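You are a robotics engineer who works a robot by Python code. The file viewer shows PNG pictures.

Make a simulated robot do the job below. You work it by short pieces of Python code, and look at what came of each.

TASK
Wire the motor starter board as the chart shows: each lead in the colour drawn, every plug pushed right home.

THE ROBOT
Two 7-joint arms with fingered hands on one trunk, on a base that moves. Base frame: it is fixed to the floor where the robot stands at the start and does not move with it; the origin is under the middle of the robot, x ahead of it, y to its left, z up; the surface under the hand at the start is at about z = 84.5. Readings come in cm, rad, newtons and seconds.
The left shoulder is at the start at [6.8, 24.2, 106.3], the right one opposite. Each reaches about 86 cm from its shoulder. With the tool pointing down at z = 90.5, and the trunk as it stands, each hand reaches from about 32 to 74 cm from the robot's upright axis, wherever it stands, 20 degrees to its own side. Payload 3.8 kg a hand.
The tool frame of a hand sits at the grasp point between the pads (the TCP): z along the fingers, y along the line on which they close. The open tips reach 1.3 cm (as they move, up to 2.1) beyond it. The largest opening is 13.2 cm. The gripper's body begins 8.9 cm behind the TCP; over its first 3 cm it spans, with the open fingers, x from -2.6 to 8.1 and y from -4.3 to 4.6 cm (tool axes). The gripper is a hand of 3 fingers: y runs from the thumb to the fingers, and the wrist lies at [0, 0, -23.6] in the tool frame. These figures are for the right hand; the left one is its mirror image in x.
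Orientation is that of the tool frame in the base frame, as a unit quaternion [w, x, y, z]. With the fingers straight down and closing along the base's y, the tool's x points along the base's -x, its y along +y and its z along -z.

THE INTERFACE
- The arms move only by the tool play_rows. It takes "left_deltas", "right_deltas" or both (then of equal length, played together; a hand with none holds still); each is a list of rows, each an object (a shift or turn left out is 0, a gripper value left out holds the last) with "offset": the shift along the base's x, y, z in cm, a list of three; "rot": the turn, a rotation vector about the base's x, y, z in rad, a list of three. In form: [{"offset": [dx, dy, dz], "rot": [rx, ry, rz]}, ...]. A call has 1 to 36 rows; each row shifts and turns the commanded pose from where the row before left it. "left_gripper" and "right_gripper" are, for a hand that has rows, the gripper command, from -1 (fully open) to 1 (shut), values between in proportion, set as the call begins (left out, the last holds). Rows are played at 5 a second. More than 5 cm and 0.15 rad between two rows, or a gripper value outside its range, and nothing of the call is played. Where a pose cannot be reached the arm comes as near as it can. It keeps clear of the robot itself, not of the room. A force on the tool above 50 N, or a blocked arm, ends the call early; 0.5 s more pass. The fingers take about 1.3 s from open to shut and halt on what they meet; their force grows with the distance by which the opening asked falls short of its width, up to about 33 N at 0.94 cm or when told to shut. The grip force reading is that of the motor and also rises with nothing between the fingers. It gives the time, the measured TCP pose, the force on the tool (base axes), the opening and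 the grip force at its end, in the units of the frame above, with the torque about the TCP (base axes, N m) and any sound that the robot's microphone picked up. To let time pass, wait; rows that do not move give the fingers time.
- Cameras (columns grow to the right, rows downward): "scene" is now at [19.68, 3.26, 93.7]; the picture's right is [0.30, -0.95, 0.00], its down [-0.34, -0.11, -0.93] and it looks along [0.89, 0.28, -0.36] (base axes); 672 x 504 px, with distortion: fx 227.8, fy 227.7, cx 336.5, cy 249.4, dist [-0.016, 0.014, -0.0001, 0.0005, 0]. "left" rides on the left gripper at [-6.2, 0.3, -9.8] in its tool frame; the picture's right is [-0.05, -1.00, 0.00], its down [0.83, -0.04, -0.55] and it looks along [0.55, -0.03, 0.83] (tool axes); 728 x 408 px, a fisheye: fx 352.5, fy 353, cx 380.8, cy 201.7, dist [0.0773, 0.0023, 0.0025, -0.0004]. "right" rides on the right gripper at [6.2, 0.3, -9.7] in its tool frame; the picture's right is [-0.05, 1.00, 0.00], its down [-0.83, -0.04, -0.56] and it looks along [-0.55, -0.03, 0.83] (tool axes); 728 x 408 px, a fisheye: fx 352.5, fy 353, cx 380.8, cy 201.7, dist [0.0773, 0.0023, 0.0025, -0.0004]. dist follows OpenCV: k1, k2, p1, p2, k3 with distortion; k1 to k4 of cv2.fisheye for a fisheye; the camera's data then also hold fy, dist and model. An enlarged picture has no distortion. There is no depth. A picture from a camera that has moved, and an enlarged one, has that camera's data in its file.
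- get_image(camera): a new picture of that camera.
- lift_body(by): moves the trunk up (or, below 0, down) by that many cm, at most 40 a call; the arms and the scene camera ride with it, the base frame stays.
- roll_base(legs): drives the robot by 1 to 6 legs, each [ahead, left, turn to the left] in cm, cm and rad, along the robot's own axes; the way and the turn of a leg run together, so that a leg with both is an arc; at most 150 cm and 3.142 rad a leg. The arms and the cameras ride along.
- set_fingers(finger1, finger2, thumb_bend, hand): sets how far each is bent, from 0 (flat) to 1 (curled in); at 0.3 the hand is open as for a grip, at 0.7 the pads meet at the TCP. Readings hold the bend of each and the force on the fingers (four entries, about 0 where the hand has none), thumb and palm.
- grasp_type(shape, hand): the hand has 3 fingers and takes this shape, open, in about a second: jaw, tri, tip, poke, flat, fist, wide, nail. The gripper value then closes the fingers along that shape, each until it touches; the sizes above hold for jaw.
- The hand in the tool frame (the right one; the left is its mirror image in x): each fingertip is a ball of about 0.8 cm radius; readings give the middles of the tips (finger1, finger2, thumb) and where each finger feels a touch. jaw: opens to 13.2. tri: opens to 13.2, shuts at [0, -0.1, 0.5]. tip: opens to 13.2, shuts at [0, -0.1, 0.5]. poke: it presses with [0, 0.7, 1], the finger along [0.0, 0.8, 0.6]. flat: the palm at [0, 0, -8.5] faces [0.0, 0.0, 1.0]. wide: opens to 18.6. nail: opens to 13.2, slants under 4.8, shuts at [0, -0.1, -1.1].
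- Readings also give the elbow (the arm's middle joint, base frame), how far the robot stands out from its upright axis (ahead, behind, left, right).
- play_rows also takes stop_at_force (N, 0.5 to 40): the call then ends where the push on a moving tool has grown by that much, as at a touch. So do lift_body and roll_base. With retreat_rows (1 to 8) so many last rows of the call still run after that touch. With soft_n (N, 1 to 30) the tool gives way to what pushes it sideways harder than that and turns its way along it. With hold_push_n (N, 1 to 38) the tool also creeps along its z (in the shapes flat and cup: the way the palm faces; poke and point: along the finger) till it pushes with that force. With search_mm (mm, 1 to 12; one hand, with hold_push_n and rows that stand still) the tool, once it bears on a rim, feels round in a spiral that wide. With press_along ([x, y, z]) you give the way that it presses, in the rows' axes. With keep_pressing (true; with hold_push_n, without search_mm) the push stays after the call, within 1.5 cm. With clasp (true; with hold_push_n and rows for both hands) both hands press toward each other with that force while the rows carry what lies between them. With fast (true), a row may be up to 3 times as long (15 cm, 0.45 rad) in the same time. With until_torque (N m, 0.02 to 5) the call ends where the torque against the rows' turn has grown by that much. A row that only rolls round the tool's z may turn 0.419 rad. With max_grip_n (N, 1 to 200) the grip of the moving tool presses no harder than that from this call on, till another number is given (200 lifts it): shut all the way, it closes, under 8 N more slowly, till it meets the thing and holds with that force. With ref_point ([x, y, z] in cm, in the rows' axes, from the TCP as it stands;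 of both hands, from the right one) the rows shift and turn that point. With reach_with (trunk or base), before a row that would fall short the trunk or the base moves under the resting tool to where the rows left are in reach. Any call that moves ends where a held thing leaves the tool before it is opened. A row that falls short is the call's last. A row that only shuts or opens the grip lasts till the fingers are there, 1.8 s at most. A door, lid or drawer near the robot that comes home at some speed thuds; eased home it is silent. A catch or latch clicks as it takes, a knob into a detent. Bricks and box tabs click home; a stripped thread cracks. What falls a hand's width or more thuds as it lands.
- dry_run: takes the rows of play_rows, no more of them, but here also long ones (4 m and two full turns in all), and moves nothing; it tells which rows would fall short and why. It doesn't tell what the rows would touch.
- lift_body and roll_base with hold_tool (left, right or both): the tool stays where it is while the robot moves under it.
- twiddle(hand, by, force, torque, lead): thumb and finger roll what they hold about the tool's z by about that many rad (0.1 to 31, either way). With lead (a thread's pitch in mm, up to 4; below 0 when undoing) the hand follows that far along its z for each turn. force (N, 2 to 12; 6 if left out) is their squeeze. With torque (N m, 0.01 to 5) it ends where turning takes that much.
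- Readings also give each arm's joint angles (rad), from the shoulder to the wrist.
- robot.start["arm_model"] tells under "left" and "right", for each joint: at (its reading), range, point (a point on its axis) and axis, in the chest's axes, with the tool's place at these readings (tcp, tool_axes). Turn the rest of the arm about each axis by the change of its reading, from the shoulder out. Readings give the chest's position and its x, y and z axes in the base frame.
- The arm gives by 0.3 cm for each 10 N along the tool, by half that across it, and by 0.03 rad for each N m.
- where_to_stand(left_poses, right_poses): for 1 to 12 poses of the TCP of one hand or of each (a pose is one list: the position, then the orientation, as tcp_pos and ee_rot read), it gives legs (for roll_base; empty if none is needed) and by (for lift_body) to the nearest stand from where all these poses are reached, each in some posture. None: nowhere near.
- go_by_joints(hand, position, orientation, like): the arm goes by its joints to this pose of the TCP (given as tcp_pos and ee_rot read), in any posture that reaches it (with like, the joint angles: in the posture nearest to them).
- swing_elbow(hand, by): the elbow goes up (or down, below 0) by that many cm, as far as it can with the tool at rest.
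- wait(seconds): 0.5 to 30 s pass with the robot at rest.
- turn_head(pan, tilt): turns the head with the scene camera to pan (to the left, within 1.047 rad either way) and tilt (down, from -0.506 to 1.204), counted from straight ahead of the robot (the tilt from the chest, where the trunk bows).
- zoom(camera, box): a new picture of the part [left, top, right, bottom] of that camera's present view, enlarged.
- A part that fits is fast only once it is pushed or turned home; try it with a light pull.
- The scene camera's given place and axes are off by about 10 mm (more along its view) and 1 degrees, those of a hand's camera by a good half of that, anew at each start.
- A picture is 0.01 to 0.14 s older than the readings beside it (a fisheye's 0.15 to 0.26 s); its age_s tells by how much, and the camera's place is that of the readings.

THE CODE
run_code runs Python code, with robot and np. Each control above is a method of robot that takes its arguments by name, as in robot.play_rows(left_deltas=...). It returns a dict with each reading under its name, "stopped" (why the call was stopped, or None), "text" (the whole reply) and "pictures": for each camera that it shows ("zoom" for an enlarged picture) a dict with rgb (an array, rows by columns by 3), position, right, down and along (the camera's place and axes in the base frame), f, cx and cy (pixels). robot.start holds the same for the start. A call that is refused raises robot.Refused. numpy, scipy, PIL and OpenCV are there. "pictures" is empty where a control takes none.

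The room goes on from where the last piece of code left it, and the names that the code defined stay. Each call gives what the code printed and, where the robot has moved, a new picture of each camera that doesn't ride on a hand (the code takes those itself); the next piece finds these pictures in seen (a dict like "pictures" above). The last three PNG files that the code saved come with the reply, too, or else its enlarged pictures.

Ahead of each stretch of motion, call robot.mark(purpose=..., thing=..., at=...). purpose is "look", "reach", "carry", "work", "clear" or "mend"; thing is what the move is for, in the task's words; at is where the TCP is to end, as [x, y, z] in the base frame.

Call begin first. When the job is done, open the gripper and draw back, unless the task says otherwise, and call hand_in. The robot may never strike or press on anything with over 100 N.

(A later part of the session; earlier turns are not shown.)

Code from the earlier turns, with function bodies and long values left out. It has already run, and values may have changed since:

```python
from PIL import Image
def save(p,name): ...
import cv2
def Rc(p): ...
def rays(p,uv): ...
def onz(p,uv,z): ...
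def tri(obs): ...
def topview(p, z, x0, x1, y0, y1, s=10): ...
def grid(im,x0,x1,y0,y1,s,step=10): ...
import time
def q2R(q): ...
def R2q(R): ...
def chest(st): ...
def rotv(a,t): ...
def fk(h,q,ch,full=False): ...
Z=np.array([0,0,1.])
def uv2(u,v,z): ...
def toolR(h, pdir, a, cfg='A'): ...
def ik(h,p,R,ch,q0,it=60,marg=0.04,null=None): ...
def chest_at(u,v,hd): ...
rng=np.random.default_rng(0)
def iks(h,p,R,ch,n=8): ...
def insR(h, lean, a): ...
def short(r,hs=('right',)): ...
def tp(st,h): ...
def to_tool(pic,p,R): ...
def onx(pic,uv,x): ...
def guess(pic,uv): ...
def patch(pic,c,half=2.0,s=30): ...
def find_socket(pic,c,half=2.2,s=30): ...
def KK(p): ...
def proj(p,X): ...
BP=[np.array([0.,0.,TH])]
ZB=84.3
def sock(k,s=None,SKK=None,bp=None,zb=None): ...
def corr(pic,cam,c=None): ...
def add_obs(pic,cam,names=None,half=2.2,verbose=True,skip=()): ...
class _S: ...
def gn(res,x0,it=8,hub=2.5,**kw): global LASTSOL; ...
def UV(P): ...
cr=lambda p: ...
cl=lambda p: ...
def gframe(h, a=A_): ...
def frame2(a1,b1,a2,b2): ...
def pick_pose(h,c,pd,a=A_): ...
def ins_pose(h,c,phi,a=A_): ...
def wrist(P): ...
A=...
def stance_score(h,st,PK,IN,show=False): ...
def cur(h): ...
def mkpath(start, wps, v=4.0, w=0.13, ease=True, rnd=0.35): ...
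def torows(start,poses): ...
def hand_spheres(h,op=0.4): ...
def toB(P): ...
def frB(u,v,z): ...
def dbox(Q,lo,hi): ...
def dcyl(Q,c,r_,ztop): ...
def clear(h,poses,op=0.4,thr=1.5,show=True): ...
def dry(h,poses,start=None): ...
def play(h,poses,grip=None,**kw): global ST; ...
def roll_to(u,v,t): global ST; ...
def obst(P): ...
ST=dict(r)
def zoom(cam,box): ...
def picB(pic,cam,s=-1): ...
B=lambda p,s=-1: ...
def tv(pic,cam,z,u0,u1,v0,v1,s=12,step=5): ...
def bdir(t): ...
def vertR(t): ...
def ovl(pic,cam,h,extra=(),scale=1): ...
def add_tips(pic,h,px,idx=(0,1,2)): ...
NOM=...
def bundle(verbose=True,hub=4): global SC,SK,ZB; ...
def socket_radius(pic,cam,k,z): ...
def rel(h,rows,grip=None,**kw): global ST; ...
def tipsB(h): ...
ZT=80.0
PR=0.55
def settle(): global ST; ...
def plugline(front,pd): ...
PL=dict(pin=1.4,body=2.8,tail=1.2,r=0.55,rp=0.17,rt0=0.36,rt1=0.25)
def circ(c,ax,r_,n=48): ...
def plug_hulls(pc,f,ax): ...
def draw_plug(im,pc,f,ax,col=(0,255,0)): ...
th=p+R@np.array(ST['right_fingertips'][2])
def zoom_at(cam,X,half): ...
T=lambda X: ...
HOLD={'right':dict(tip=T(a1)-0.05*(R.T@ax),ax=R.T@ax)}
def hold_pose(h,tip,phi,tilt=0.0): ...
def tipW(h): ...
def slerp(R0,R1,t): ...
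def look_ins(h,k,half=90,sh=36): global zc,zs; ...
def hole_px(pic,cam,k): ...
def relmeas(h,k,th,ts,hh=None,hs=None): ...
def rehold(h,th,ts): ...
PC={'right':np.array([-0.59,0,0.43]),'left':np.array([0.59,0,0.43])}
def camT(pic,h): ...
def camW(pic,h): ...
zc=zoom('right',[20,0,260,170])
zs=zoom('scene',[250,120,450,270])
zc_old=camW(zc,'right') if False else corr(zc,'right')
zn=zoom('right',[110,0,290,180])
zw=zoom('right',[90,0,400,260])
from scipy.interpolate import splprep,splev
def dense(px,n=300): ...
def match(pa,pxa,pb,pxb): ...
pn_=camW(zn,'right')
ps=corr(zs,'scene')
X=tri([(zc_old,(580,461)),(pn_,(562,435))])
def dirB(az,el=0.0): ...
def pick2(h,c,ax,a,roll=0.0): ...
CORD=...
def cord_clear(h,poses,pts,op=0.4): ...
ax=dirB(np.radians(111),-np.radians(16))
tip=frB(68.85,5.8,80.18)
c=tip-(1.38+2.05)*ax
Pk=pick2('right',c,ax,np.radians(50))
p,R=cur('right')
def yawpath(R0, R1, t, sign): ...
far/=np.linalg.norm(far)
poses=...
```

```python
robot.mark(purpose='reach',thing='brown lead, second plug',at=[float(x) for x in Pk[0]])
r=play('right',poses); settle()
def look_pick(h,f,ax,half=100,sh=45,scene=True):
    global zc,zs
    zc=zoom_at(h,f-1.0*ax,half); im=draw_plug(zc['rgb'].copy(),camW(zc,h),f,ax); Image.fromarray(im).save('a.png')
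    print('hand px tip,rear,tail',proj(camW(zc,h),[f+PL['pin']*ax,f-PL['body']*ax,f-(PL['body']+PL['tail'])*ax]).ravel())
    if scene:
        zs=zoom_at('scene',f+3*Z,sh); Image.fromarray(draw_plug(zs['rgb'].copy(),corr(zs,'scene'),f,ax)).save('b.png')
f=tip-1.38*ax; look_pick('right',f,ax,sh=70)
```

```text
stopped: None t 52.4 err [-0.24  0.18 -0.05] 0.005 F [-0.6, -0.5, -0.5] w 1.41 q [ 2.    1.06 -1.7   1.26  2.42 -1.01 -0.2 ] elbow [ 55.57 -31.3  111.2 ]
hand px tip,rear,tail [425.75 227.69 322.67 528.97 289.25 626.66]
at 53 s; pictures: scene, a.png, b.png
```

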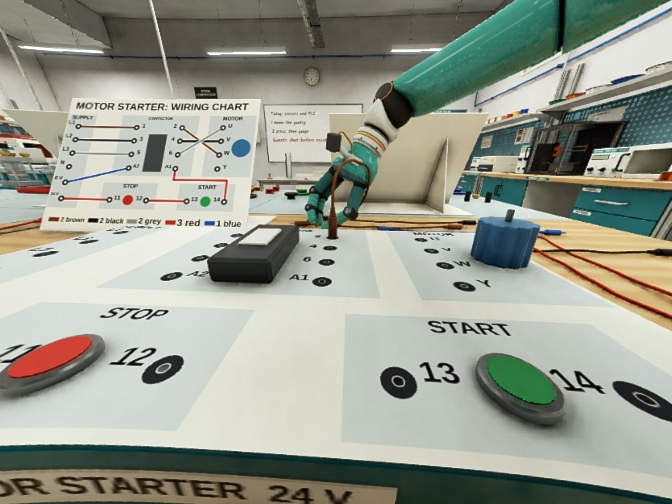

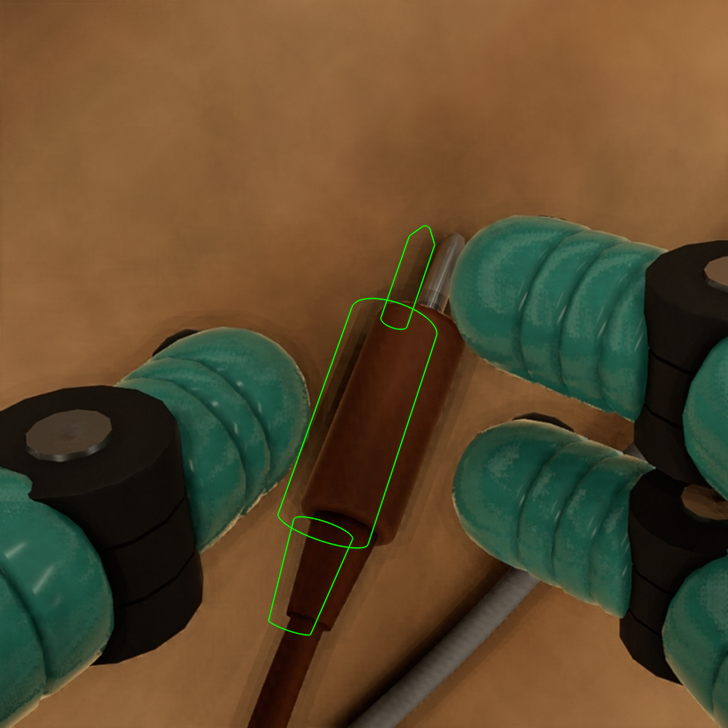

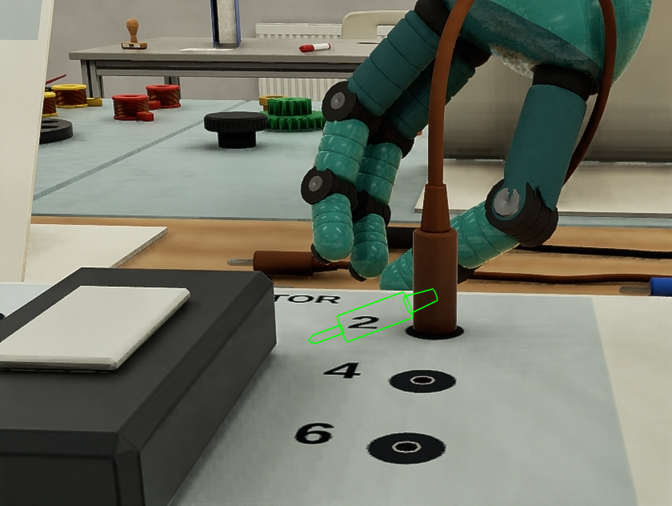

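```python
def fit_plug(h,ptip,prear,pitch=0.0,zt=None,show=True):
    pc=camW(zc,h); zt=ZT if zt is None else zt
    zf=zt+PR*np.cos(pitch) if pitch<np.radians(15.5) else zt+0.17+1.3*np.sin(pitch)
    a=onz(pc,[ptip],zf-PL['pin']*np.sin(pitch))[0]; b=onz(pc,[prear],zf+PL['body']*np.sin(pitch))[0]
    L=np.linalg.norm(a-b); ax=(a-b)/L; f=(a-PL['pin']*ax+b+PL['body']*ax)/2
    print('len',round(L,2),'(4.16) front',toB(f)[0],'az',round(np.degrees(np.arctan2(ax[1],ax[0])-BP[-1][2]),1))
    if show: Image.fromarray(draw_plug(zc['rgb'].copy(),pc,f,ax)).save('a.png')
    return f,ax
f,ax=fit_plug('right',(459,235),(347,526),np.radians(16))
c=f-2.05*ax; Pk=pick2('right',c,ax,np.radians(50)); p,R=cur('right'); print(Pk[0]-p)
poses=[(Pk[0]+1.2*Z,Pk[1]),(Pk[0]+0.7*Z,Pk[1])]+[(Pk[0]+z*Z,Pk[1]) for z in (0.35,0.1,-0.1)]
r=play('right',poses,stop_at_force=2.0); print(tipsB('right'),r.get('right_touch'),r['right_finger forces']); settle()
look_pick('right',f,ax,scene=False)
```

```text
len 4.14 (4.16) front [69.64  4.81 80.53] az 108.4
[ 0.39  0.09 -1.79]
stopped: stopped in row 5 (right hand): the force on the tool changed by as much as was asked; the commanded pose now lies on the row's line, as far along as the tool got t 54.6 err [ 0.   -0.09  0.31] 0.01 F [-0.1, 0.6, 0.6] w 1.47 q [ 1.96  1.05 -1.7   1.26  2.41 -0.97 -0.19] elbow [ 55.38 -31.45 110.17]
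[[70.01  4.72 82.59]
 [71.72  3.57 81.38]
 [68.69  2.   81.13]] None [0.1, 0.1, 0.0, 0.0, 0.3, 0.0]
hand px tip,rear,tail [436.24 205.47 325.73 533.71 289.26 642.02]
at 55 s; pictures: scene, a.png
```

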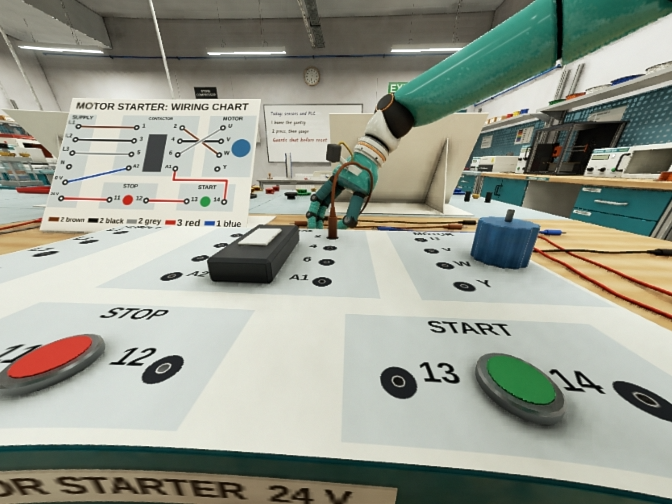

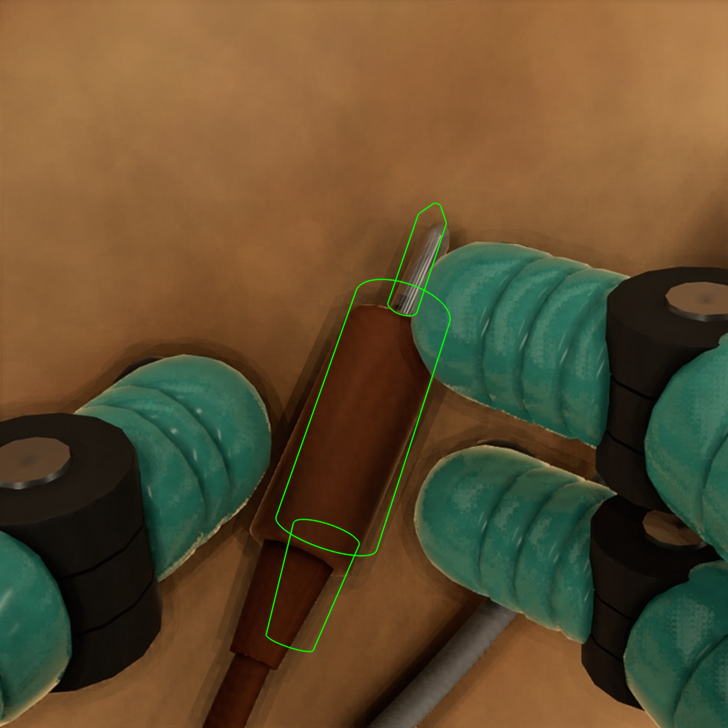

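```python
p,R=cur('right'); nW=R@gframe('right')[1]; axh=ax*[1,1,0]/np.linalg.norm(ax[:2])
r=rel('right',[-0.3*axh-0.1*nW+0.02*Z])
r=rel('right',[np.zeros(3)],grip=1.0,max_grip_n=14); short(r); print(r.get('right_touch'),tipsB('right'))
robot.mark(purpose='carry',thing='brown lead, second plug',at=[float(x) for x in sock('W')+3*Z])
r=rel('right',[0.6*Z,1.2*Z,1.5*Z,1.5*Z,1.0*Z]); settle(); short(ST); print(ST.get('right_touch'))
p,R=cur('right'); zc=zoom('right',[270,60,490,280]); save(zc,'a.png'); zs=zoom_at('scene',p,45); save(zs,'b.png')
```

```text
stopped: None t 55.7 posB [69.86  2.63 82.18] F [0.5, -0.5, 0.2] w 1.49 ff 0.0 fF [0.1, 0.0, 0.0, 0.0, 0.0, 0.1]
stopped: None t 57.0 posB [69.86  2.61 82.16] F [0.3, 0.6, 1.0] w 0.32 ff 13.6 fF [0.0, 7.6, 0.0, 0.0, 8.9, 0.0]
stopped: None clock 57.0
right pos [66.8, 22.79, 82.16] rot [-0.221, 0.205, 0.933, 0.195] F [0.3, 0.6, 1.0] w 0.32 ff 13.6
  tips [[1.25, 0.07, 0.19], [-1.14, 0.97, 0.5], [-0.03, -0.84, 0.3]] bend [0.74, 0.69, 0.69] fF [0.0, 7.6, 0.0, 0.0, 8.9, 0.0] q [1.962, 1.065, -1.695, 1.271, 2.405, -0.97, -0.188] elbow [62.24, -13.84, 110.58]
[None, [-0.99, 0.6, 0.74], [-0.31, -0.42, 0.39]] [[69.01  3.41 82.64]
 [71.24  2.92 81.45]
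 [69.24  2.2  81.67]]
stopped: None t 58.4 posB [69.89  2.6  87.75] F [0.4, 0.2, 0.2] w 0.09 ff 6.2 fF [0.0, 4.0, 0.0, 0.1, 4.4, 0.0]
stopped: None clock 58.9
right pos [66.81, 22.8, 87.73] rot [-0.221, 0.205, 0.933, 0.195] F [0.4, 0.0, 0.6] w 0.09 ff 6.3
  tips [[1.28, 0.19, 0.24], [-1.14, 1.01, 0.62], [0.0, -0.96, 0.37]] bend [0.73, 0.69, 0.69] fF [0.0, 4.0, 0.0, 0.0, 4.4, 0.0] q [2.04, 1.107, -1.655, 1.29, 2.391, -1.063, -0.119] elbow [62.38, -14.85, 112.97]
[None, [-0.98, 0.37, 0.68], [-0.4, -0.52, 0.61]]
at 59 s; pictures: scene, a.png, b.png
```

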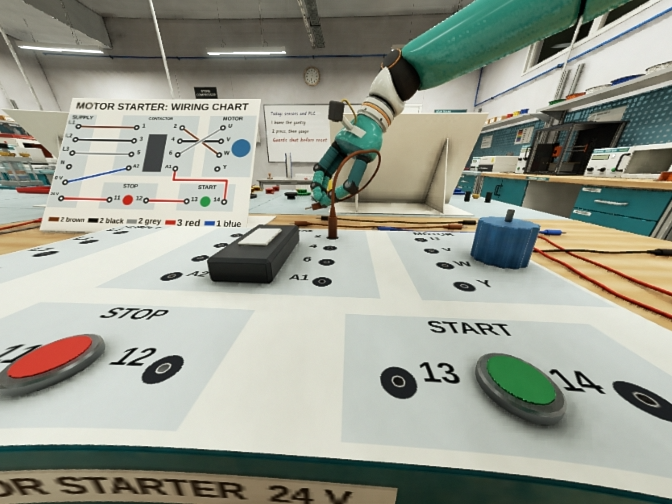

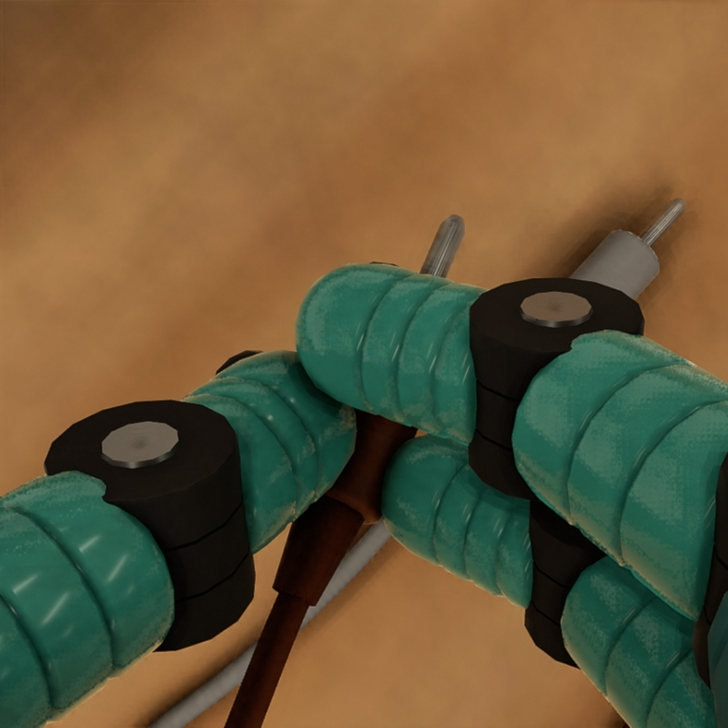

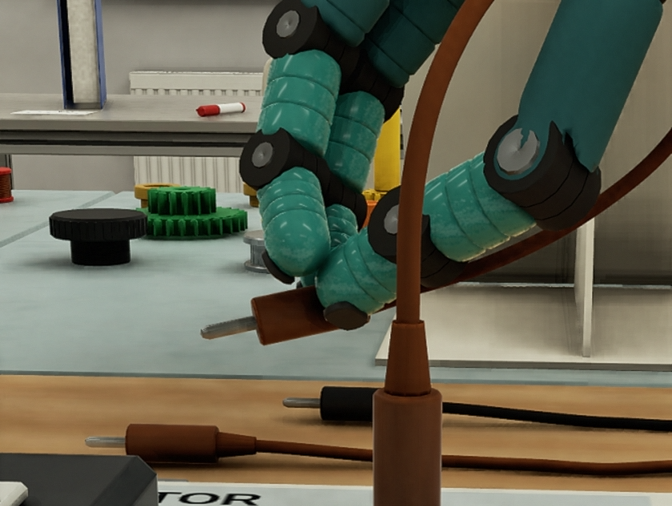

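```python
LEN={'tip':0.0,'front':PL['pin'],'rear':PL['pin']+PL['body'],'tail':PL['pin']+PL['body']+PL['tail']}
def fit_hold(h,hp,sp=None,show=True,prior=True):
    p,R=cur(h); pc=camW(zc,h); ps=corr(zs,'scene') if sp else None; s=1 if h=='right' else -1
    ax0=np.array([.5*s,.28,.82]); ax0/=np.linalg.norm(ax0); x0=np.r_[.7*s,.63,3.75,ax0]
    def res(x):
        t=x[:3]; a=x[3:]/np.linalg.norm(x[3:]); o=[[(np.linalg.norm(x[3:])-1)*100]]
        for cam,pts,sg in ((pc,hp,.03),(ps,sp or {},.08)):
            for k,px in pts.items():
                X=p+R@(t-LEN[k]*a); o.append((proj(cam,X)[0]-px)/(sg*cam['f']/np.linalg.norm(X-cam['position'])))
        if prior:
            c=np.array([-.95*s,-.25,.8])-t; o.append((c-a*(c@a))/.2); o.append((a-ax0)/.15)
        return np.concatenate(o)
    x=gn(res,x0,12,hub=5).x; a=x[3:]/np.linalg.norm(x[3:]); HOLD[h]=dict(tip=x[:3],ax=a)
    print('tip',x[:3],'ax',a,'a',round(np.degrees(np.arcsin(a[2])),1),'pinch from front',round((x[:3]-PC[h])@a-PL['pin'],2),'res',np.round(res(x),1))
    if show:
        t,aw=tipW(h); f=t-PL['pin']*aw
        Image.fromarray(draw_plug(zc['rgb'].copy(),pc,f,aw)).save('a.png')
        if sp: Image.fromarray(draw_plug(zs['rgb'].copy(),ps,f,aw)).save('b.png')
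fit_hold('right',{'tip':(457,216),'rear':(342,503),'tail':(294,597)},{'tip':(201,334),'front':(259,320)})
for ph in (-1.4,-1.1,-0.8,-0.5):
    Pi=hold_pose('right',sock('W')+1.5*Z,ph); print(ph,UV(wrist(Pi))); clear('right',[hold_pose('right',sock('W')-0.9*Z,ph)],op=-.4,thr=3)
    p,R=cur('right'); poses=mkpath((p,R),[(frB(64,-10,93),slerp(R,Pi[1],0.4)),(Pi[0]+3*Z+2*bdir(0),slerp(R,Pi[1],0.9)),Pi],v=3.2); print(dry('right',poses)[:300])
```

```text
tip [1.2  1.31 3.37] ax [0.55 0.39 0.74] a 48.0 pinch from front 2.29 res [ 0.   0.4 -0.  -1.9  0.1  1.4  0.1  0.4  0.4 -0.8  0.1 -0.7 -0.7  0.9  0.3  0.7 -0.5]
-1.4 [[ 46.48   4.19 107.23]]
clear {'board': (0.67, 'f1', 0)}
every row is in reach
right fingertips at the last pose, as now bent (base frame): [[49.6, 4.2, 88.8], [52.0, 4.0, 89.6], [50.0, 3.0, 89.8]]
-1.1 [[ 41.75   2.52 107.23]]
clear {'board': (0.67, 'f1', 0)}
every row is in reach
right fingertips at the last pose, as now bent (base frame): [[49.4, 3.8, 88.8], [51.8, 4.2, 89.6], [50.1, 2.7, 89.8]]
-0.8 [[ 37.73  -0.46 107.23]]
clear {'board': (0.67, 'f1', 0)}
every row is in reach
right fingertips at the last pose, as now bent (base frame): [[49.4, 3.2, 88.8], [51.5, 4.3, 89.6], [50.4, 2.4, 89.8]]
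-0.5 [[ 34.76  -4.5  107.23]]
clear {'board': (0.67, 'f1', 0), 'motor': (2.55, 'thumb', 0)}
right hand would fall short: row 13, 14 (row 13: joint 4 at its end (1 is at the shoulder); short by 1.6 cm and 0.07 rad; the last pose is in reach with the trunk moved by 5.0 cm; with reach_with the robot looks for a place from which the rows are in reach)
right fingertips at the last pose, as now
at 59 s; pictures: scene, a.png, b.png
```

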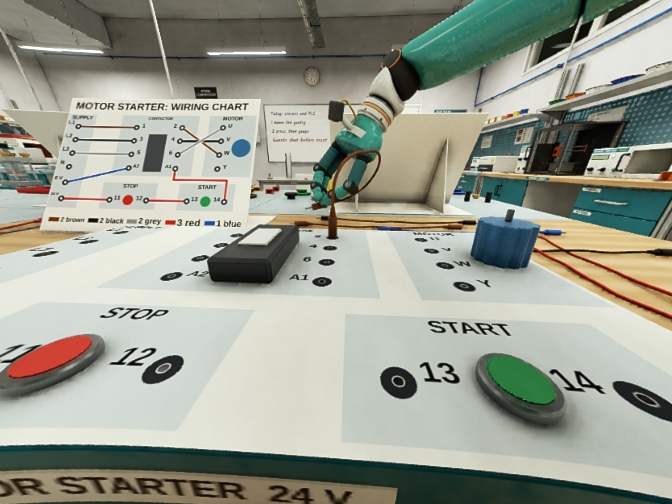

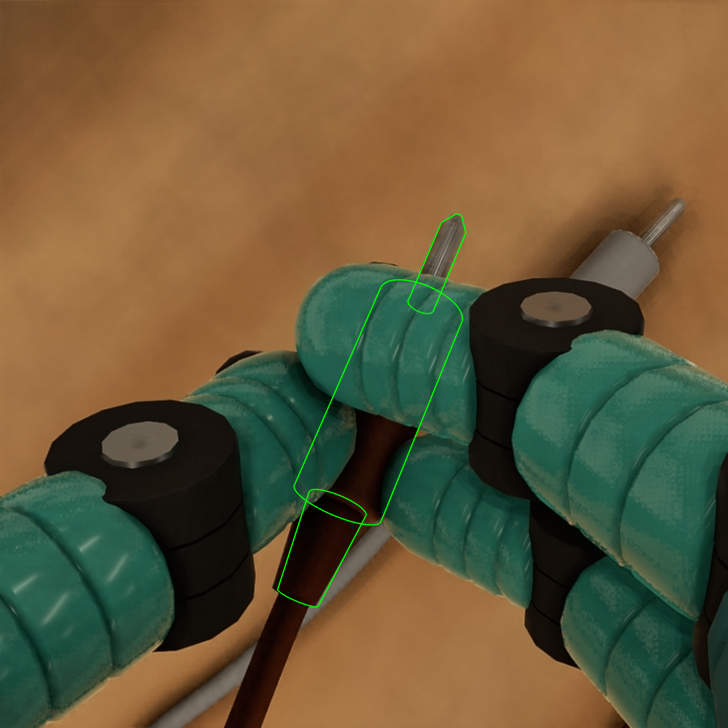

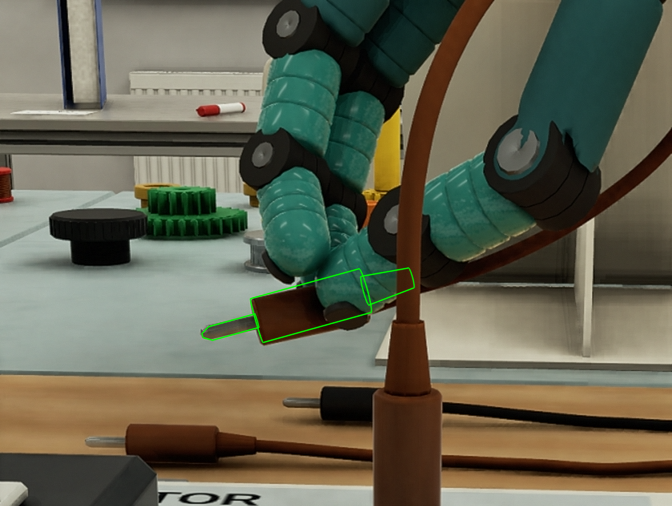

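```python
ph=-0.95; Pi=hold_pose('right',sock('W')+1.5*Z,ph); p,R=cur('right')
def hp_(u,v,z,ph): return hold_pose('right',frB(u,v,z),ph)
W1=hp_(65,6,90,-1.2); W2=hp_(53,6,90.5,-1.1); W3=hp_(49,-8,88.5,ph)
poses=mkpath((p,R),[(W1[0],slerp(R,W1[1],.8)),W2,W3,Pi],v=3.2)
clear('right',poses,op=-.4,thr=3); print(len(poses),dry('right',poses)[:300])
robot.mark(purpose='carry',thing='brown lead, second plug',at=[float(x) for x in Pi[0]])
r=play('right',poses); settle(); short(ST)
def look_ins(h,k,half=90,sh=36):
    global zc,zs
    t,ax=tipW(h); f=t-PL['pin']*ax
    zc=zoom_at(h,t+0.5*Z,half); zs=zoom_at('scene',t+0.8*Z,sh)
    ring=[circ(sock(k),Z,0.8)]
    for pic,pc,nm in ((zc,camW(zc,h),'a.png'),(zs,corr(zs,'scene'),'b.png')):
        im=(255*(pic['rgb']/255.)**0.8).astype(np.uint8); im=draw_plug(im,pc,f,ax)
        for L in ring: cv2.polylines(im,[np.int32(proj(pc,L)*16)],True,(255,0,255),1,cv2.LINE_AA,4)
        Image.fromarray(im).save(nm); print('tip px',proj(pc,t)[0],'tail px',proj(pc,f-(PL['body']+PL['tail'])*ax)[0],'socket px',proj(pc,sock(k))[0])
look_ins('right','W',90,50)
```

```text
clear {}
20 every row is in reach
right fingertips at the last pose, as now bent (base frame): [[49.4, 3.5, 88.8], [51.6, 4.3, 89.6], [50.2, 2.6, 89.8]]
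stopped: stopped in row 20 (right hand): the held thing left the tool; the commanded pose is now the measured one t 63.2 err [-0.97  3.91  1.99] 0.01 F [0.0, 0.8, -0.2] w 0.0 q [ 2.67  0.66 -1.99  2.16  1.89 -1.6   0.88] elbow [ 48.34 -16.58 127.63]
stopped: None clock 63.7
right pos [49.07, 7.34, 91.69] rot [0.293, 0.02, 0.933, -0.21] F [-0.1, 0.4, 0.3] w 0.0 ff 14.1
  tips [[1.28, 0.19, 0.24], [-1.26, 0.29, 0.31], [-0.05, -0.4, 0.17]] bend [0.73, 0.72, 0.72] fF [0.0, 0.0, 0.0, 0.0, 0.0, 0.0] q [2.667, 0.656, -1.99, 2.161, 1.888, -1.6, 0.876] elbow [51.3, -1.22, 127.72]
tip px [381.2  354.98] tail px [187.12 816.39] socket px [198.8  120.51]
tip px [331.89 309.65] tail px [ 382.78 -100.96] socket px [589.   556.21]
at 64 s; pictures: scene, a.png, b.png
```

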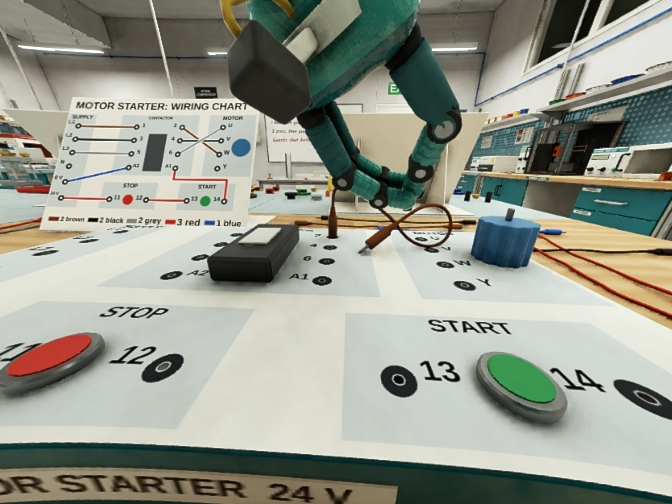

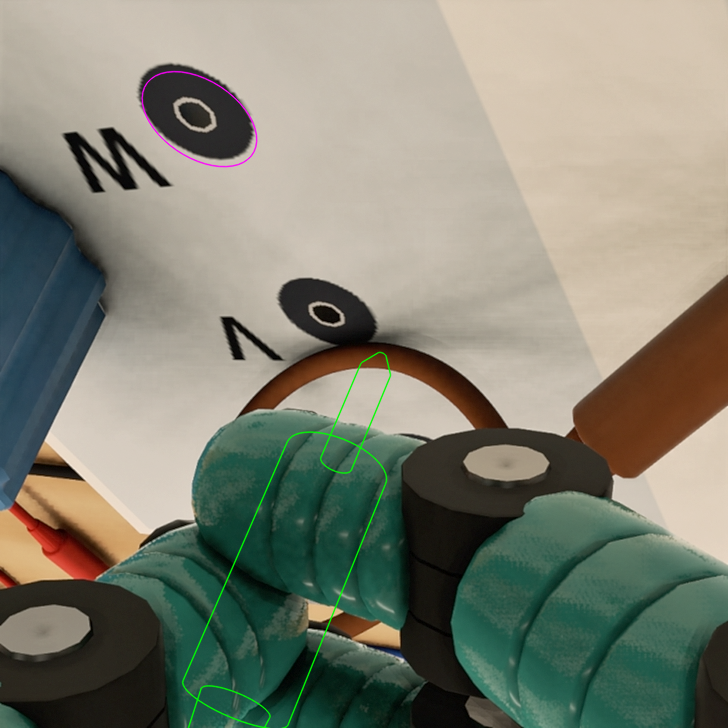

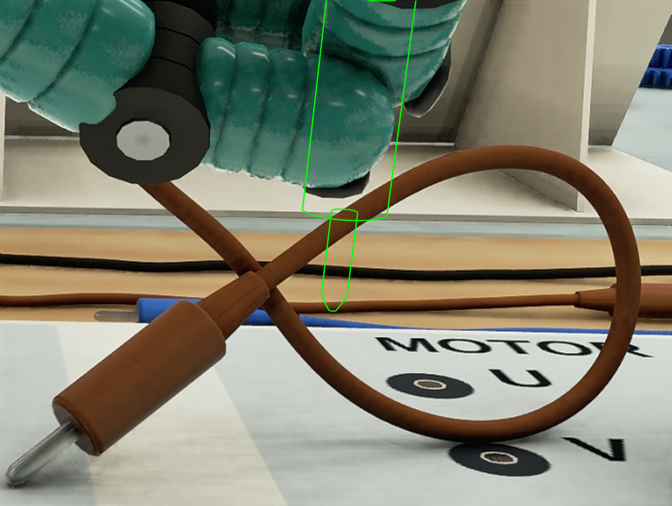

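```python
Rr=robot.get_image(camera='right')['pictures']['right']; save(Rr,'c.png')
zc=zoom('right',[400,0,660,260]); save(zc,'a.png')
zs=zoom('scene',[310,160,480,287]); save(zs,'b.png')
```

```text
at 64 s; pictures: c.png, a.png, b.png
```

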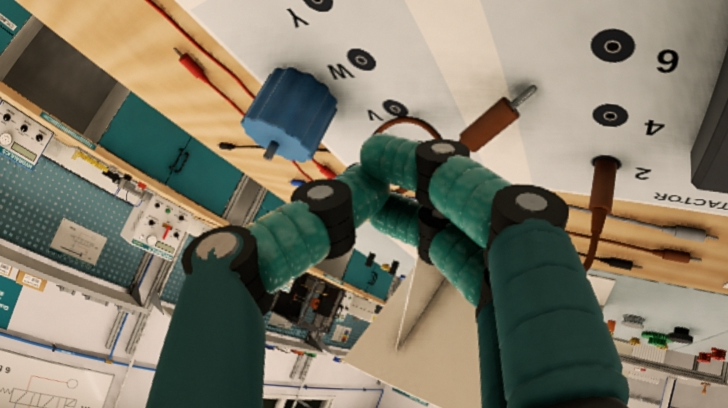

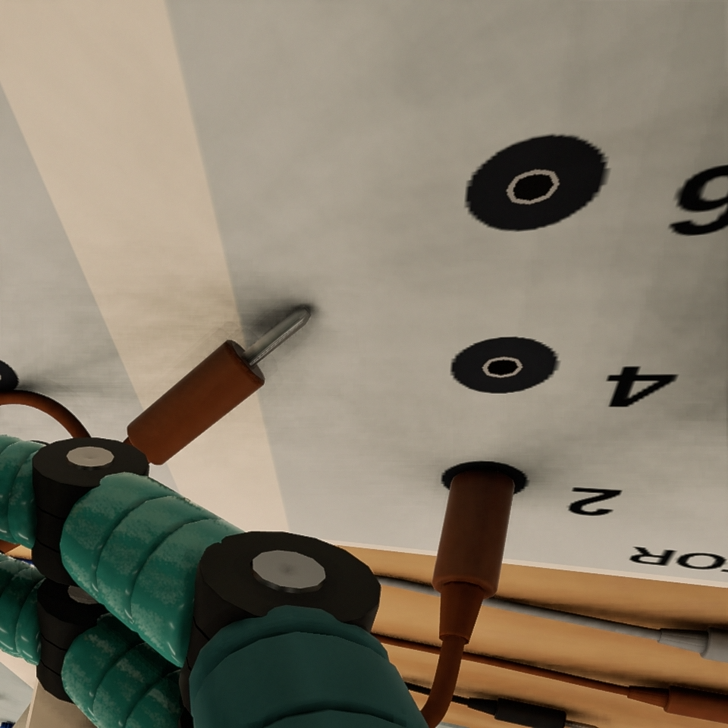

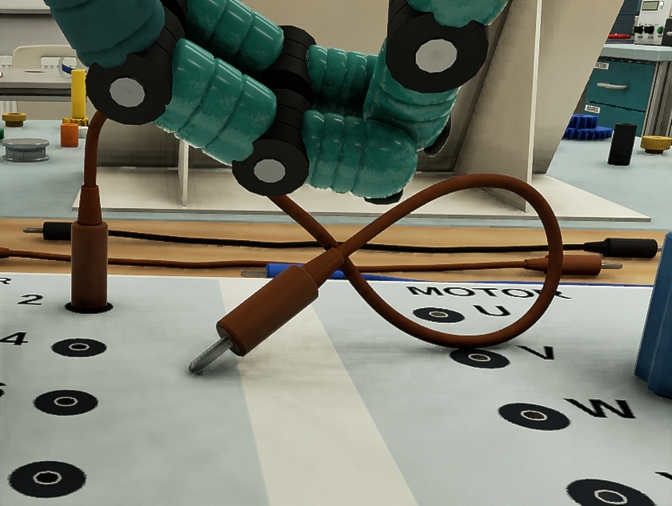

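```python
def fit_free(views,t0,a0,ztip=None):
    def res(x):
        t=x[:3]; a=x[3:]/np.linalg.norm(x[3:]); o=[[(np.linalg.norm(x[3:])-1)*100]]
        for cam,pts,sg in views:
            for k,px in pts.items():
                X=t-LEN[k]*a; o.append((proj(cam,X)[0]-px)/(sg*cam['f']/np.linalg.norm(X-cam['position'])))
        if ztip is not None: o.append([(t[2]-ztip)/.08])
        return np.concatenate(o)
    x=gn(res,np.r_[t0,a0],12,hub=5).x; a=x[3:]/np.linalg.norm(x[3:])
    print('tip',toB(x[:3])[0],'az',round(np.degrees(np.arctan2(a[1],a[0])-BP[-1][2]),1),'pitch',round(np.degrees(np.arcsin(-a[2])),1),'res',np.round(res(x),1))
    return x[:3]-PL['pin']*a,a
f,ax=fit_free([(camW(zc,'right'),{'tip':(310,309),'front':(245,362),'rear':(141,446)},.03),(corr(zs,'scene'),{'tip':(191,371),'front':(231,338),'rear':(305,281),'tail':(338,255)},.08)],frB(50,-3,84.6),dirB(2,-.7),ZB+.07)
c=f-2.05*ax; Pk=pick2('right',c,ax,np.radians(62)); p,R=cur('right'); print(toB(c),UV(wrist(Pk)))
wv=Pk[1]@gframe('right',np.radians(62))[2]
poses=mkpath((p,R),[(p+2.5*Z,slerp(R,Pk[1],.3)),(Pk[0]+1.8*wv+1.0*Z,Pk[1])],v=3)
clear('right',poses+[Pk],thr=3); print(len(poses),dry('right',poses+[Pk])[:300])
HOLD['right']=dict(ax=gframe('right',np.radians(62))[0],tip=PC['right']+3.43*gframe('right',np.radians(62))[0])
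for ph in (-0.9,-0.6,-0.3,0,0.3,0.6):
    Pi=hold_pose('right',sock('W')-1.38*Z,ph); print(ph,UV(wrist(Pi)),dry('right',[Pk,(Pi[0]+3*Z,Pi[1]),Pi])[:150]); clear('right',[Pi],op=-.3,thr=3)
```

```text
tip [50.98 -3.19 84.66] az 117.3 pitch 31.2 res [ 0.  -1.2  1.   1.3 -1.2 -0.1  0.2 -0.3  0.1 -0.6  0.9  0.4 -0.3  0.2 -0.1  0.7]
[[52.32 -5.8  86.43]] [[ 58.11 -17.34 107.33]]
clear {'board': (1.04, 'thumb', 12), 'motor': (2.41, 'thumb', 12)}
12 every row is in reach
right fingertips at the last pose, as now bent (base frame): [[51.1, 10.1, 87.5], [53.2, 9.7, 86.4], [52.0, 9.3, 86.9]]
-0.9 [[ 42.15  -3.23 107.55]] every row is in reach
right fingertips at the last pose, as now bent (base frame): [[49.4, 3.5, 86.0], [51.6, 3.5, 87.0], [50.3, 2.9, 86.7]]
clear {'board': (0.32, 'f1', 0), 'motor': (2.79, 'thumb', 0)}
-0.6 [[ 39.81  -5.85 107.55]] every row is in reach
right fingertips at the last pose, as now bent (base frame): [[49.4, 3.0, 86.0], [51.5, 3.7, 87.0], [50.5, 2.7, 86.7]]
clear {'board': (0.32, 'f1', 0), 'motor': (2.1, 'thumb', 0)}
-0.3 [[ 38.34  -9.04 107.55]] right hand would fall short: row 2, 3 (row 2: joint 1, 4 at its end (1 is at the shoulder); short by 1.2 cm and 0.192 rad; the last pose is in reach w
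clear {'board': (0.32, 'f1', 0), 'motor': (1.33, 'thumb', 0)}
0 [[ 37.88 -12.51 107.55]] right hand would fall short: row 2, 3 (row 2: joint 1, 4 at its end (1 is at the shoulder); short by 1.9 cm and 0.384 rad; the last pose is in reach w
clear {'board': (0.32, 'f1', 0), 'motor': (0.58, 'thumb', 0)}
0.3 [[ 38.47 -15.97 107.55]] right hand would fall short: row 2, 3 (row 2: joint 4 at its end (1 is at the shoulder); short by 2.5 cm and 0.541 rad; the last pose is in reach with
clear {'board': (0.32, 'f1', 0), 'motor': (0.19, 'thumb', 0)}
0.6 [[ 40.06 -19.1  107.55]] right hand would fall short: row 2, 3 (row 2: joint 4, 6 at its end (1 is at the shoulder); short by 2.2 cm and 0.541 rad; the last pose is in reach w
clear {'board': (0.32, 'f1', 0), 'motor': (0.16, 'thumb', 0)}
at 64 s; pictures: scene
```

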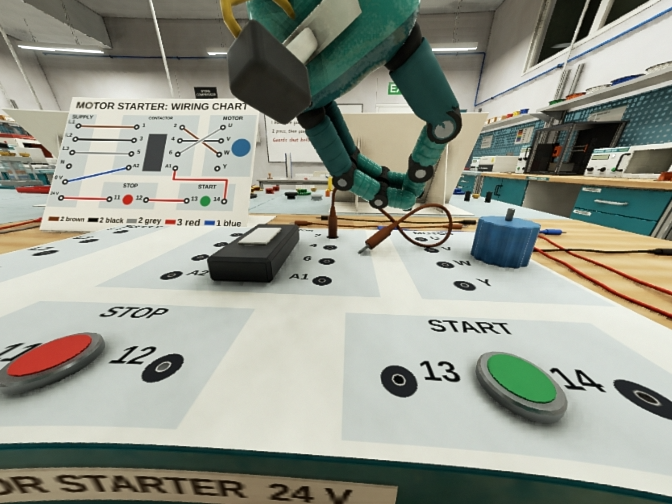

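```python
from scipy.optimize import minimize
import matplotlib; matplotlib.use('Agg')
import matplotlib.pyplot as plt
NL=18; LC=28.0; EI=1000.; GJ=800.
def rod_E(x,A,B_,th0,ret=False):
    # A,B_: (tail end point, direction away from plug, marker)
    l=LC/NL; X=np.vstack([A[0]-l*A[1],A[0],x.reshape(-1,3),B_[0],B_[0]-l*B_[1]]); e=np.diff(X,axis=0); n=np.linalg.norm(e,axis=1); t=e/n[:,None]
    g=np.zeros_like(e); ks=3000.; E=0.5*ks*((n-l)**2).sum(); g+=ks*((n-l)[:,None])*t
    c=(t[:-1]*t[1:]).sum(1); wgt=np.ones(len(c)); E+=(EI/l*2*(1-c)/(1+c)).sum(); dc=-EI/l*4/(1+c)**2
    g[:-1]+=dc[:,None]*(t[1:]-c[:,None]*t[:-1])/n[:-1,None]; g[1:]+=dc[:,None]*(t[:-1]-c[:,None]*t[1:])/n[1:,None]
    m=A[2].copy()
    for i in range(len(c)): m=m-(t[i]+t[i+1])*(m@t[i+1])/(1+c[i])
    th=np.arctan2(np.cross(m,B_[2])@t[-1],m@B_[2]); th=th0+(th-th0+np.pi)%(2*np.pi)-np.pi
    E+=GJ/(2*LC)*th*th; kb=2*np.cross(t[:-1],t[1:])/(1+c[:,None]); M=GJ/LC*th
    g[:-1]+=M*kb/(2*n[:-1,None]); g[1:]+=M*kb/(2*n[1:,None])
    G=np.zeros_like(X); G[1:]+=g; G[:-1]-=g
    fl=np.where((X[:,0]<61.2)&(X[:,0]>33)&(X[:,1]>-21)&(X[:,1]<33)&(X[:,2]>82),84.7,80.2); pen=np.maximum(fl-X[:,2],0)
    E+=l*X[:,2].sum()+150*(pen**2).sum(); G[:,2]+=l-300*pen
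    if ret: return X,th,E
    return E,G[2:-2].ravel()
def rod_relax(x,A,B_,th):
    for k in range(2):
        x=minimize(rod_E,x,args=(A,B_,th),jac=True,method='L-BFGS-B',options=dict(maxiter=250)).x; X,th,E=rod_E(x,A,B_,th,True)
    return x,th,X,E
def azv(a,el=0): return np.array([np.cos(el)*np.cos(a),np.cos(el)*np.sin(a),np.sin(el)])
def endf(tip,az,pitch):
    ax=azv(az,-pitch); return (np.array(tip,float)-5.35*ax,-ax,azv(az,np.pi/2-pitch))
def resample(P,n):
    D=np.array(splev(np.linspace(0,1,300),splprep(np.array(P,float).T,s=0)[0])).T; s=np.r_[0,np.cumsum(np.linalg.norm(np.diff(D,axis=0),axis=1))]
    return np.array([np.interp(np.linspace(0,s[-1],n),s,D[:,j]) for j in range(3)]).T,s[-1]
A=endf((57,0,83.15),0,np.pi/2); B0=endf((51,-3.2,84.66),np.radians(117),np.radians(31))
P0,L0_=resample([A[0],(57,-.5,91),(56.5,-3,92),(56,-6,89.5),(55.5,-8.5,86.2),(54.5,-11.5,84.8),(54.5,-14,86.5),(54.3,-13.5,89),(54,-11,89.7),B0[0]],NL+1); print('len',L0_)
x=P0[1:-1].ravel(); X,th,E=rod_E(x,A,B0,0,True)
A=(A[0],A[1],rotv(A[1],th)@A[2]); print(rod_E(x,A,B0,0,True)[1])
fig,axs=plt.subplots(2,4,figsize=(14,7))
for j,az1 in enumerate((117,146,200,290)):
    xx=x.copy(); th=0
    for s in np.linspace(0,1,10):
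        Bq=endf(np.array([51,-3.2,84.66])*(1-s)+s*np.array([49,-11.5,83.15])+[0,0,4*np.sin(np.pi*s)],np.radians(117+(az1-117)*s),np.radians(31+59*s)); xx,th,X,E=rod_relax(xx,A,Bq,th)
    axs[0,j].plot(-X[:,1],X[:,2]); axs[1,j].plot(-X[:,1],X[:,0]); axs[0,j].set_title('az %d tw %d E %d'%(az1,np.degrees(th),E)); axs[0,j].axis('equal'); axs[1,j].axis('equal'); axs[1,j].plot([0,0,0,11.5,11.5,11.5],[57,53,49]*2,'o')
plt.savefig('a.png',dpi=70); plt.close()
```

```text
Traceback (most recent call last):
  File "code65", line 3, in <module>
    import matplotlib; matplotlib.use('Agg')
    ^^^^^^^^^^^^^^^^^
ModuleNotFoundError: No module named 'matplotlib'
at 64 s; pictures: none, as the robot has not moved
```

```python
from scipy.optimize import minimize
NL=18; LC=28.0; EI=1000.; GJ=800.
def rod_E(x,A,B_,th0,ret=False):
    l=LC/NL; X=np.vstack([A[0]-l*A[1],A[0],x.reshape(-1,3),B_[0],B_[0]-l*B_[1]]); e=np.diff(X,axis=0); n=np.linalg.norm(e,axis=1); t=e/n[:,None]
    g=np.zeros_like(e); ks=3000.; E=0.5*ks*((n-l)**2).sum(); g+=ks*((n-l)[:,None])*t
    c=(t[:-1]*t[1:]).sum(1); E+=(EI/l*2*(1-c)/(1+c)).sum(); dc=-EI/l*4/(1+c)**2
    g[:-1]+=dc[:,None]*(t[1:]-c[:,None]*t[:-1])/n[:-1,None]; g[1:]+=dc[:,None]*(t[:-1]-c[:,None]*t[1:])/n[1:,None]
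    m=A[2].copy()
    for i in range(len(c)): m=m-(t[i]+t[i+1])*(m@t[i+1])/(1+c[i])
    th=np.arctan2(np.cross(m,B_[2])@t[-1],m@B_[2]); th=th0+(th-th0+np.pi)%(2*np.pi)-np.pi
    E+=GJ/(2*LC)*th*th; kb=2*np.cross(t[:-1],t[1:])/(1+c[:,None]); M=SG*GJ/LC*th
    g[:-1]+=M*kb/(2*n[:-1,None]); g[1:]+=M*kb/(2*n[1:,None])
    G=np.zeros_like(X); G[1:]+=g; G[:-1]-=g
    fl=np.where((X[:,0]<61.2)&(X[:,0]>33)&(X[:,1]>-21)&(X[:,1]<33)&(X[:,2]>82),84.7,80.2); pen=np.maximum(fl-X[:,2],0)
    E+=l*X[:,2].sum()+150*(pen**2).sum(); G[:,2]+=l-300*pen
    if ret: return X,th,E
    return E,G[2:-2].ravel()
SG=1
def rod_relax(x,A,B_,th):
    for k in range(4):
        x=minimize(rod_E,x,args=(A,B_,th),jac=True,method='L-BFGS-B',options=dict(maxiter=100)).x; X,th,E=rod_E(x,A,B_,th,True)
    return x,th,X,E
def azv(a,el=0): return np.array([np.cos(el)*np.cos(a),np.cos(el)*np.sin(a),np.sin(el)])
def endf(tip,az,pitch):
    ax=azv(az,-pitch); return (np.array(tip,float)-5.35*ax,-ax,azv(az,np.pi/2-pitch))
def resample(P,n):
    D=np.array(splev(np.linspace(0,1,300),splprep(np.array(P,float).T,s=0)[0])).T; s=np.r_[0,np.cumsum(np.linalg.norm(np.diff(D,axis=0),axis=1))]
    return np.array([np.interp(np.linspace(0,s[-1],n),s,D[:,j]) for j in range(3)]).T,s[-1]
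def rod_plot(X,title,u0=35,u1=70,v0=-25,v1=10,s=8):
    W=int((v1-v0)*s); top=np.full((int((u1-u0)*s),W,3),255,np.uint8); fr=np.full((22*s,W,3),240,np.uint8)
    for k,(u,v) in NOM.items(): cv2.circle(top,(int((v1-v)*s),int((u1-u)*s)),4,(0,0,0),1)
    for a,b in zip(X[:-1],X[1:]):
        col=(int(np.clip((a[2]-84)*20,0,255)),0,int(np.clip(255-(a[2]-84)*20,0,255)))
        cv2.line(top,(int((v1-a[1])*s),int((u1-a[0])*s)),(int((v1-b[1])*s),int((u1-b[0])*s)),col,2); cv2.line(fr,(int((v1-a[1])*s),int((102-a[2])*s)),(int((v1-b[1])*s),int((102-b[2])*s)),col,2)
    cv2.line(fr,(0,int(17.5*s)),(W,int(17.5*s)),(0,0,0),1); cv2.putText(fr,title,(3,14),0,.45,(0,0,0),1); return np.vstack([fr,top])
A=endf((57,0,83.15),0,np.pi/2); B0=endf((51,-3.2,84.66),np.radians(117),np.radians(31))
P0,L0_=resample([A[0],(57,-.5,91),(56.5,-3,92),(56,-6,89.5),(55.5,-8.5,86.2),(54.5,-11.5,84.8),(54.5,-14,86.5),(54.3,-13.5,89),(54,-11,89.7),B0[0]],NL+1); print('len',L0_)
x=P0[1:-1].ravel(); dx=rng.normal(size=len(x))*1e-5
for SG in (1,-1): print(SG,(rod_E(x+dx,A,B0,9)[0]-rod_E(x-dx,A,B0,9)[0])/2/(rod_E(x,A,B0,9)[1]@dx))
SG=min((1,-1),key=lambda s_:(globals().update(SG=s_),abs((rod_E(x+dx,A,B0,9)[0]-rod_E(x-dx,A,B0,9)[0])/2/(rod_E(x,A,B0,9)[1]@dx)-1))[1])
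X,th,E=rod_E(x,A,B0,0,True); A=(A[0],A[1],rotv(A[1],th)@A[2]); print(SG,rod_E(x,A,B0,0,True)[1])
ims=[]; t0=time.time()
for j,az1 in enumerate((117,146,200,290)):
    xx=x.copy(); th=0
    for s in np.linspace(0,1,10):
        Bq=endf(np.array([51,-3.2,84.66])*(1-s)+s*np.array([49,-11.5,83.15])+[0,0,4*np.sin(np.pi*s)],np.radians(117+(az1-117)*s),np.radians(31+59*s)); xx,th,X,E=rod_relax(xx,A,Bq,th)
        if j==0 and s==0: ims.append(rod_plot(X,'now tw %d'%np.degrees(th)))
    ims.append(rod_plot(X,'az %d tw %d E %d'%(az1,np.degrees(th),E)))
Image.fromarray(np.hstack(ims)).save('a.png'); print(time.time()-t0)
```

```text
len 30.58419026523463
1 0.9999999999585213
-1 0.810379779785302
1 0.0
14.024113416671753
at 64 s; pictures: a.png
```

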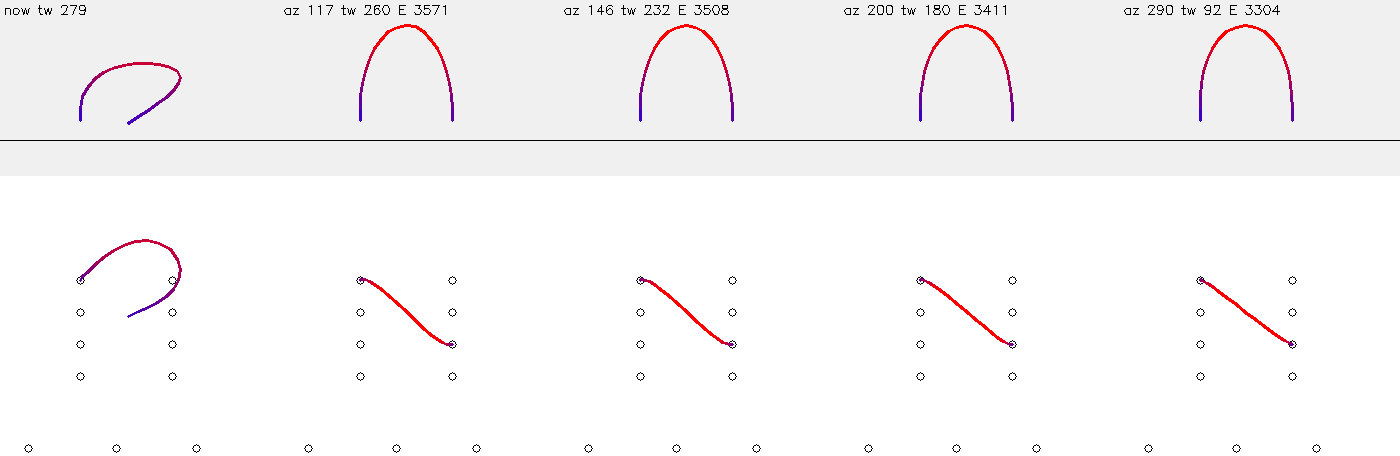

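```python
out=[]
for GJ in (2500.,10000.):
    ims=[]
    for j,az1 in enumerate((117,146,200,290)):
        xx=x.copy(); th=0
        for s in np.linspace(0,1,8):
            Bq=endf(np.array([51,-3.2,84.66])*(1-s)+s*np.array([49,-11.5,83.15])+[0,0,4*np.sin(np.pi*s)],np.radians(117+(az1-117)*s),np.radians(31+59*s)); xx,th,X,E=rod_relax(xx,A,Bq,th)
            if j==0 and s==0: ims.append(rod_plot(X,'now tw %d'%np.degrees(th)))
        ims.append(rod_plot(X,'az %d tw %d E %d'%(az1,np.degrees(th),E)))
    out.append(np.hstack(ims))
Image.fromarray(np.vstack(out)).save('a.png')
```

```text
at 64 s; pictures: a.png
```

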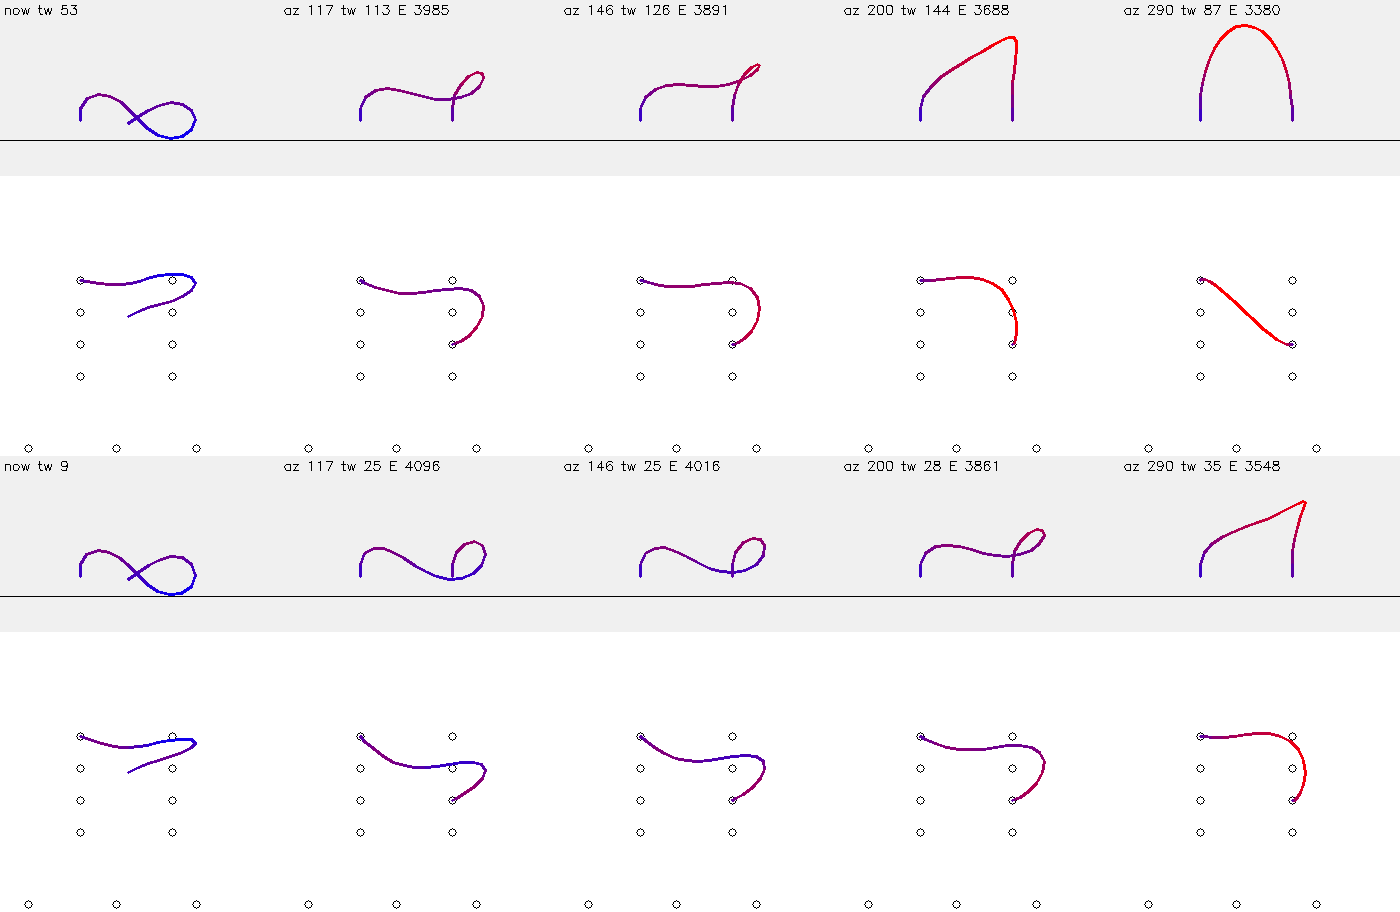

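```python
GJ=5000.
zm=zoom('scene',[450,195,570,285]); save(zm,'a.png')
for a in (56,62,70,76):
    pp,nn,ww=gframe('right',np.radians(a)); HOLD['right']=dict(ax=pp,tip=PC['right']+3.43*pp)
    print(a,{ph:clear('right',[hold_pose('right',sock('W')-1.38*Z,np.radians(ph))],op=-.2,show=False)['motor'][:2] for ph in range(40,181,20)})
```

```text
56 {40: (0.06, 'thumb'), 60: (0.5, 'thumb'), 80: (1.23, 'f1'), 100: (-0.3, 'f1'), 120: (-1.65, 'f1'), 140: (-1.75, 'f1'), 160: (-1.12, 'f2'), 180: (-0.4, 'f2')}
62 {40: (0.22, 'thumb'), 60: (0.8, 'thumb'), 80: (1.25, 'f1'), 100: (-0.2, 'f1'), 120: (-1.52, 'f1'), 140: (-1.67, 'f1'), 160: (-0.84, 'f2'), 180: (-0.41, 'f2')}
70 {40: (0.43, 'thumb'), 60: (1.19, 'thumb'), 80: (1.3, 'f1'), 100: (0.06, 'f1'), 120: (-1.22, 'f1'), 140: (-1.22, 'f1'), 160: (-0.47, 'f2'), 180: (-0.28, 'f2')}
76 {40: (0.6, 'thumb'), 60: (1.38, 'thumb'), 80: (1.35, 'f1'), 100: (0.24, 'f1'), 120: (-0.81, 'f1'), 140: (-0.81, 'f1'), 160: (-0.34, 'f1'), 180: (-0.12, 'f2')}
at 64 s; pictures: a.png
```

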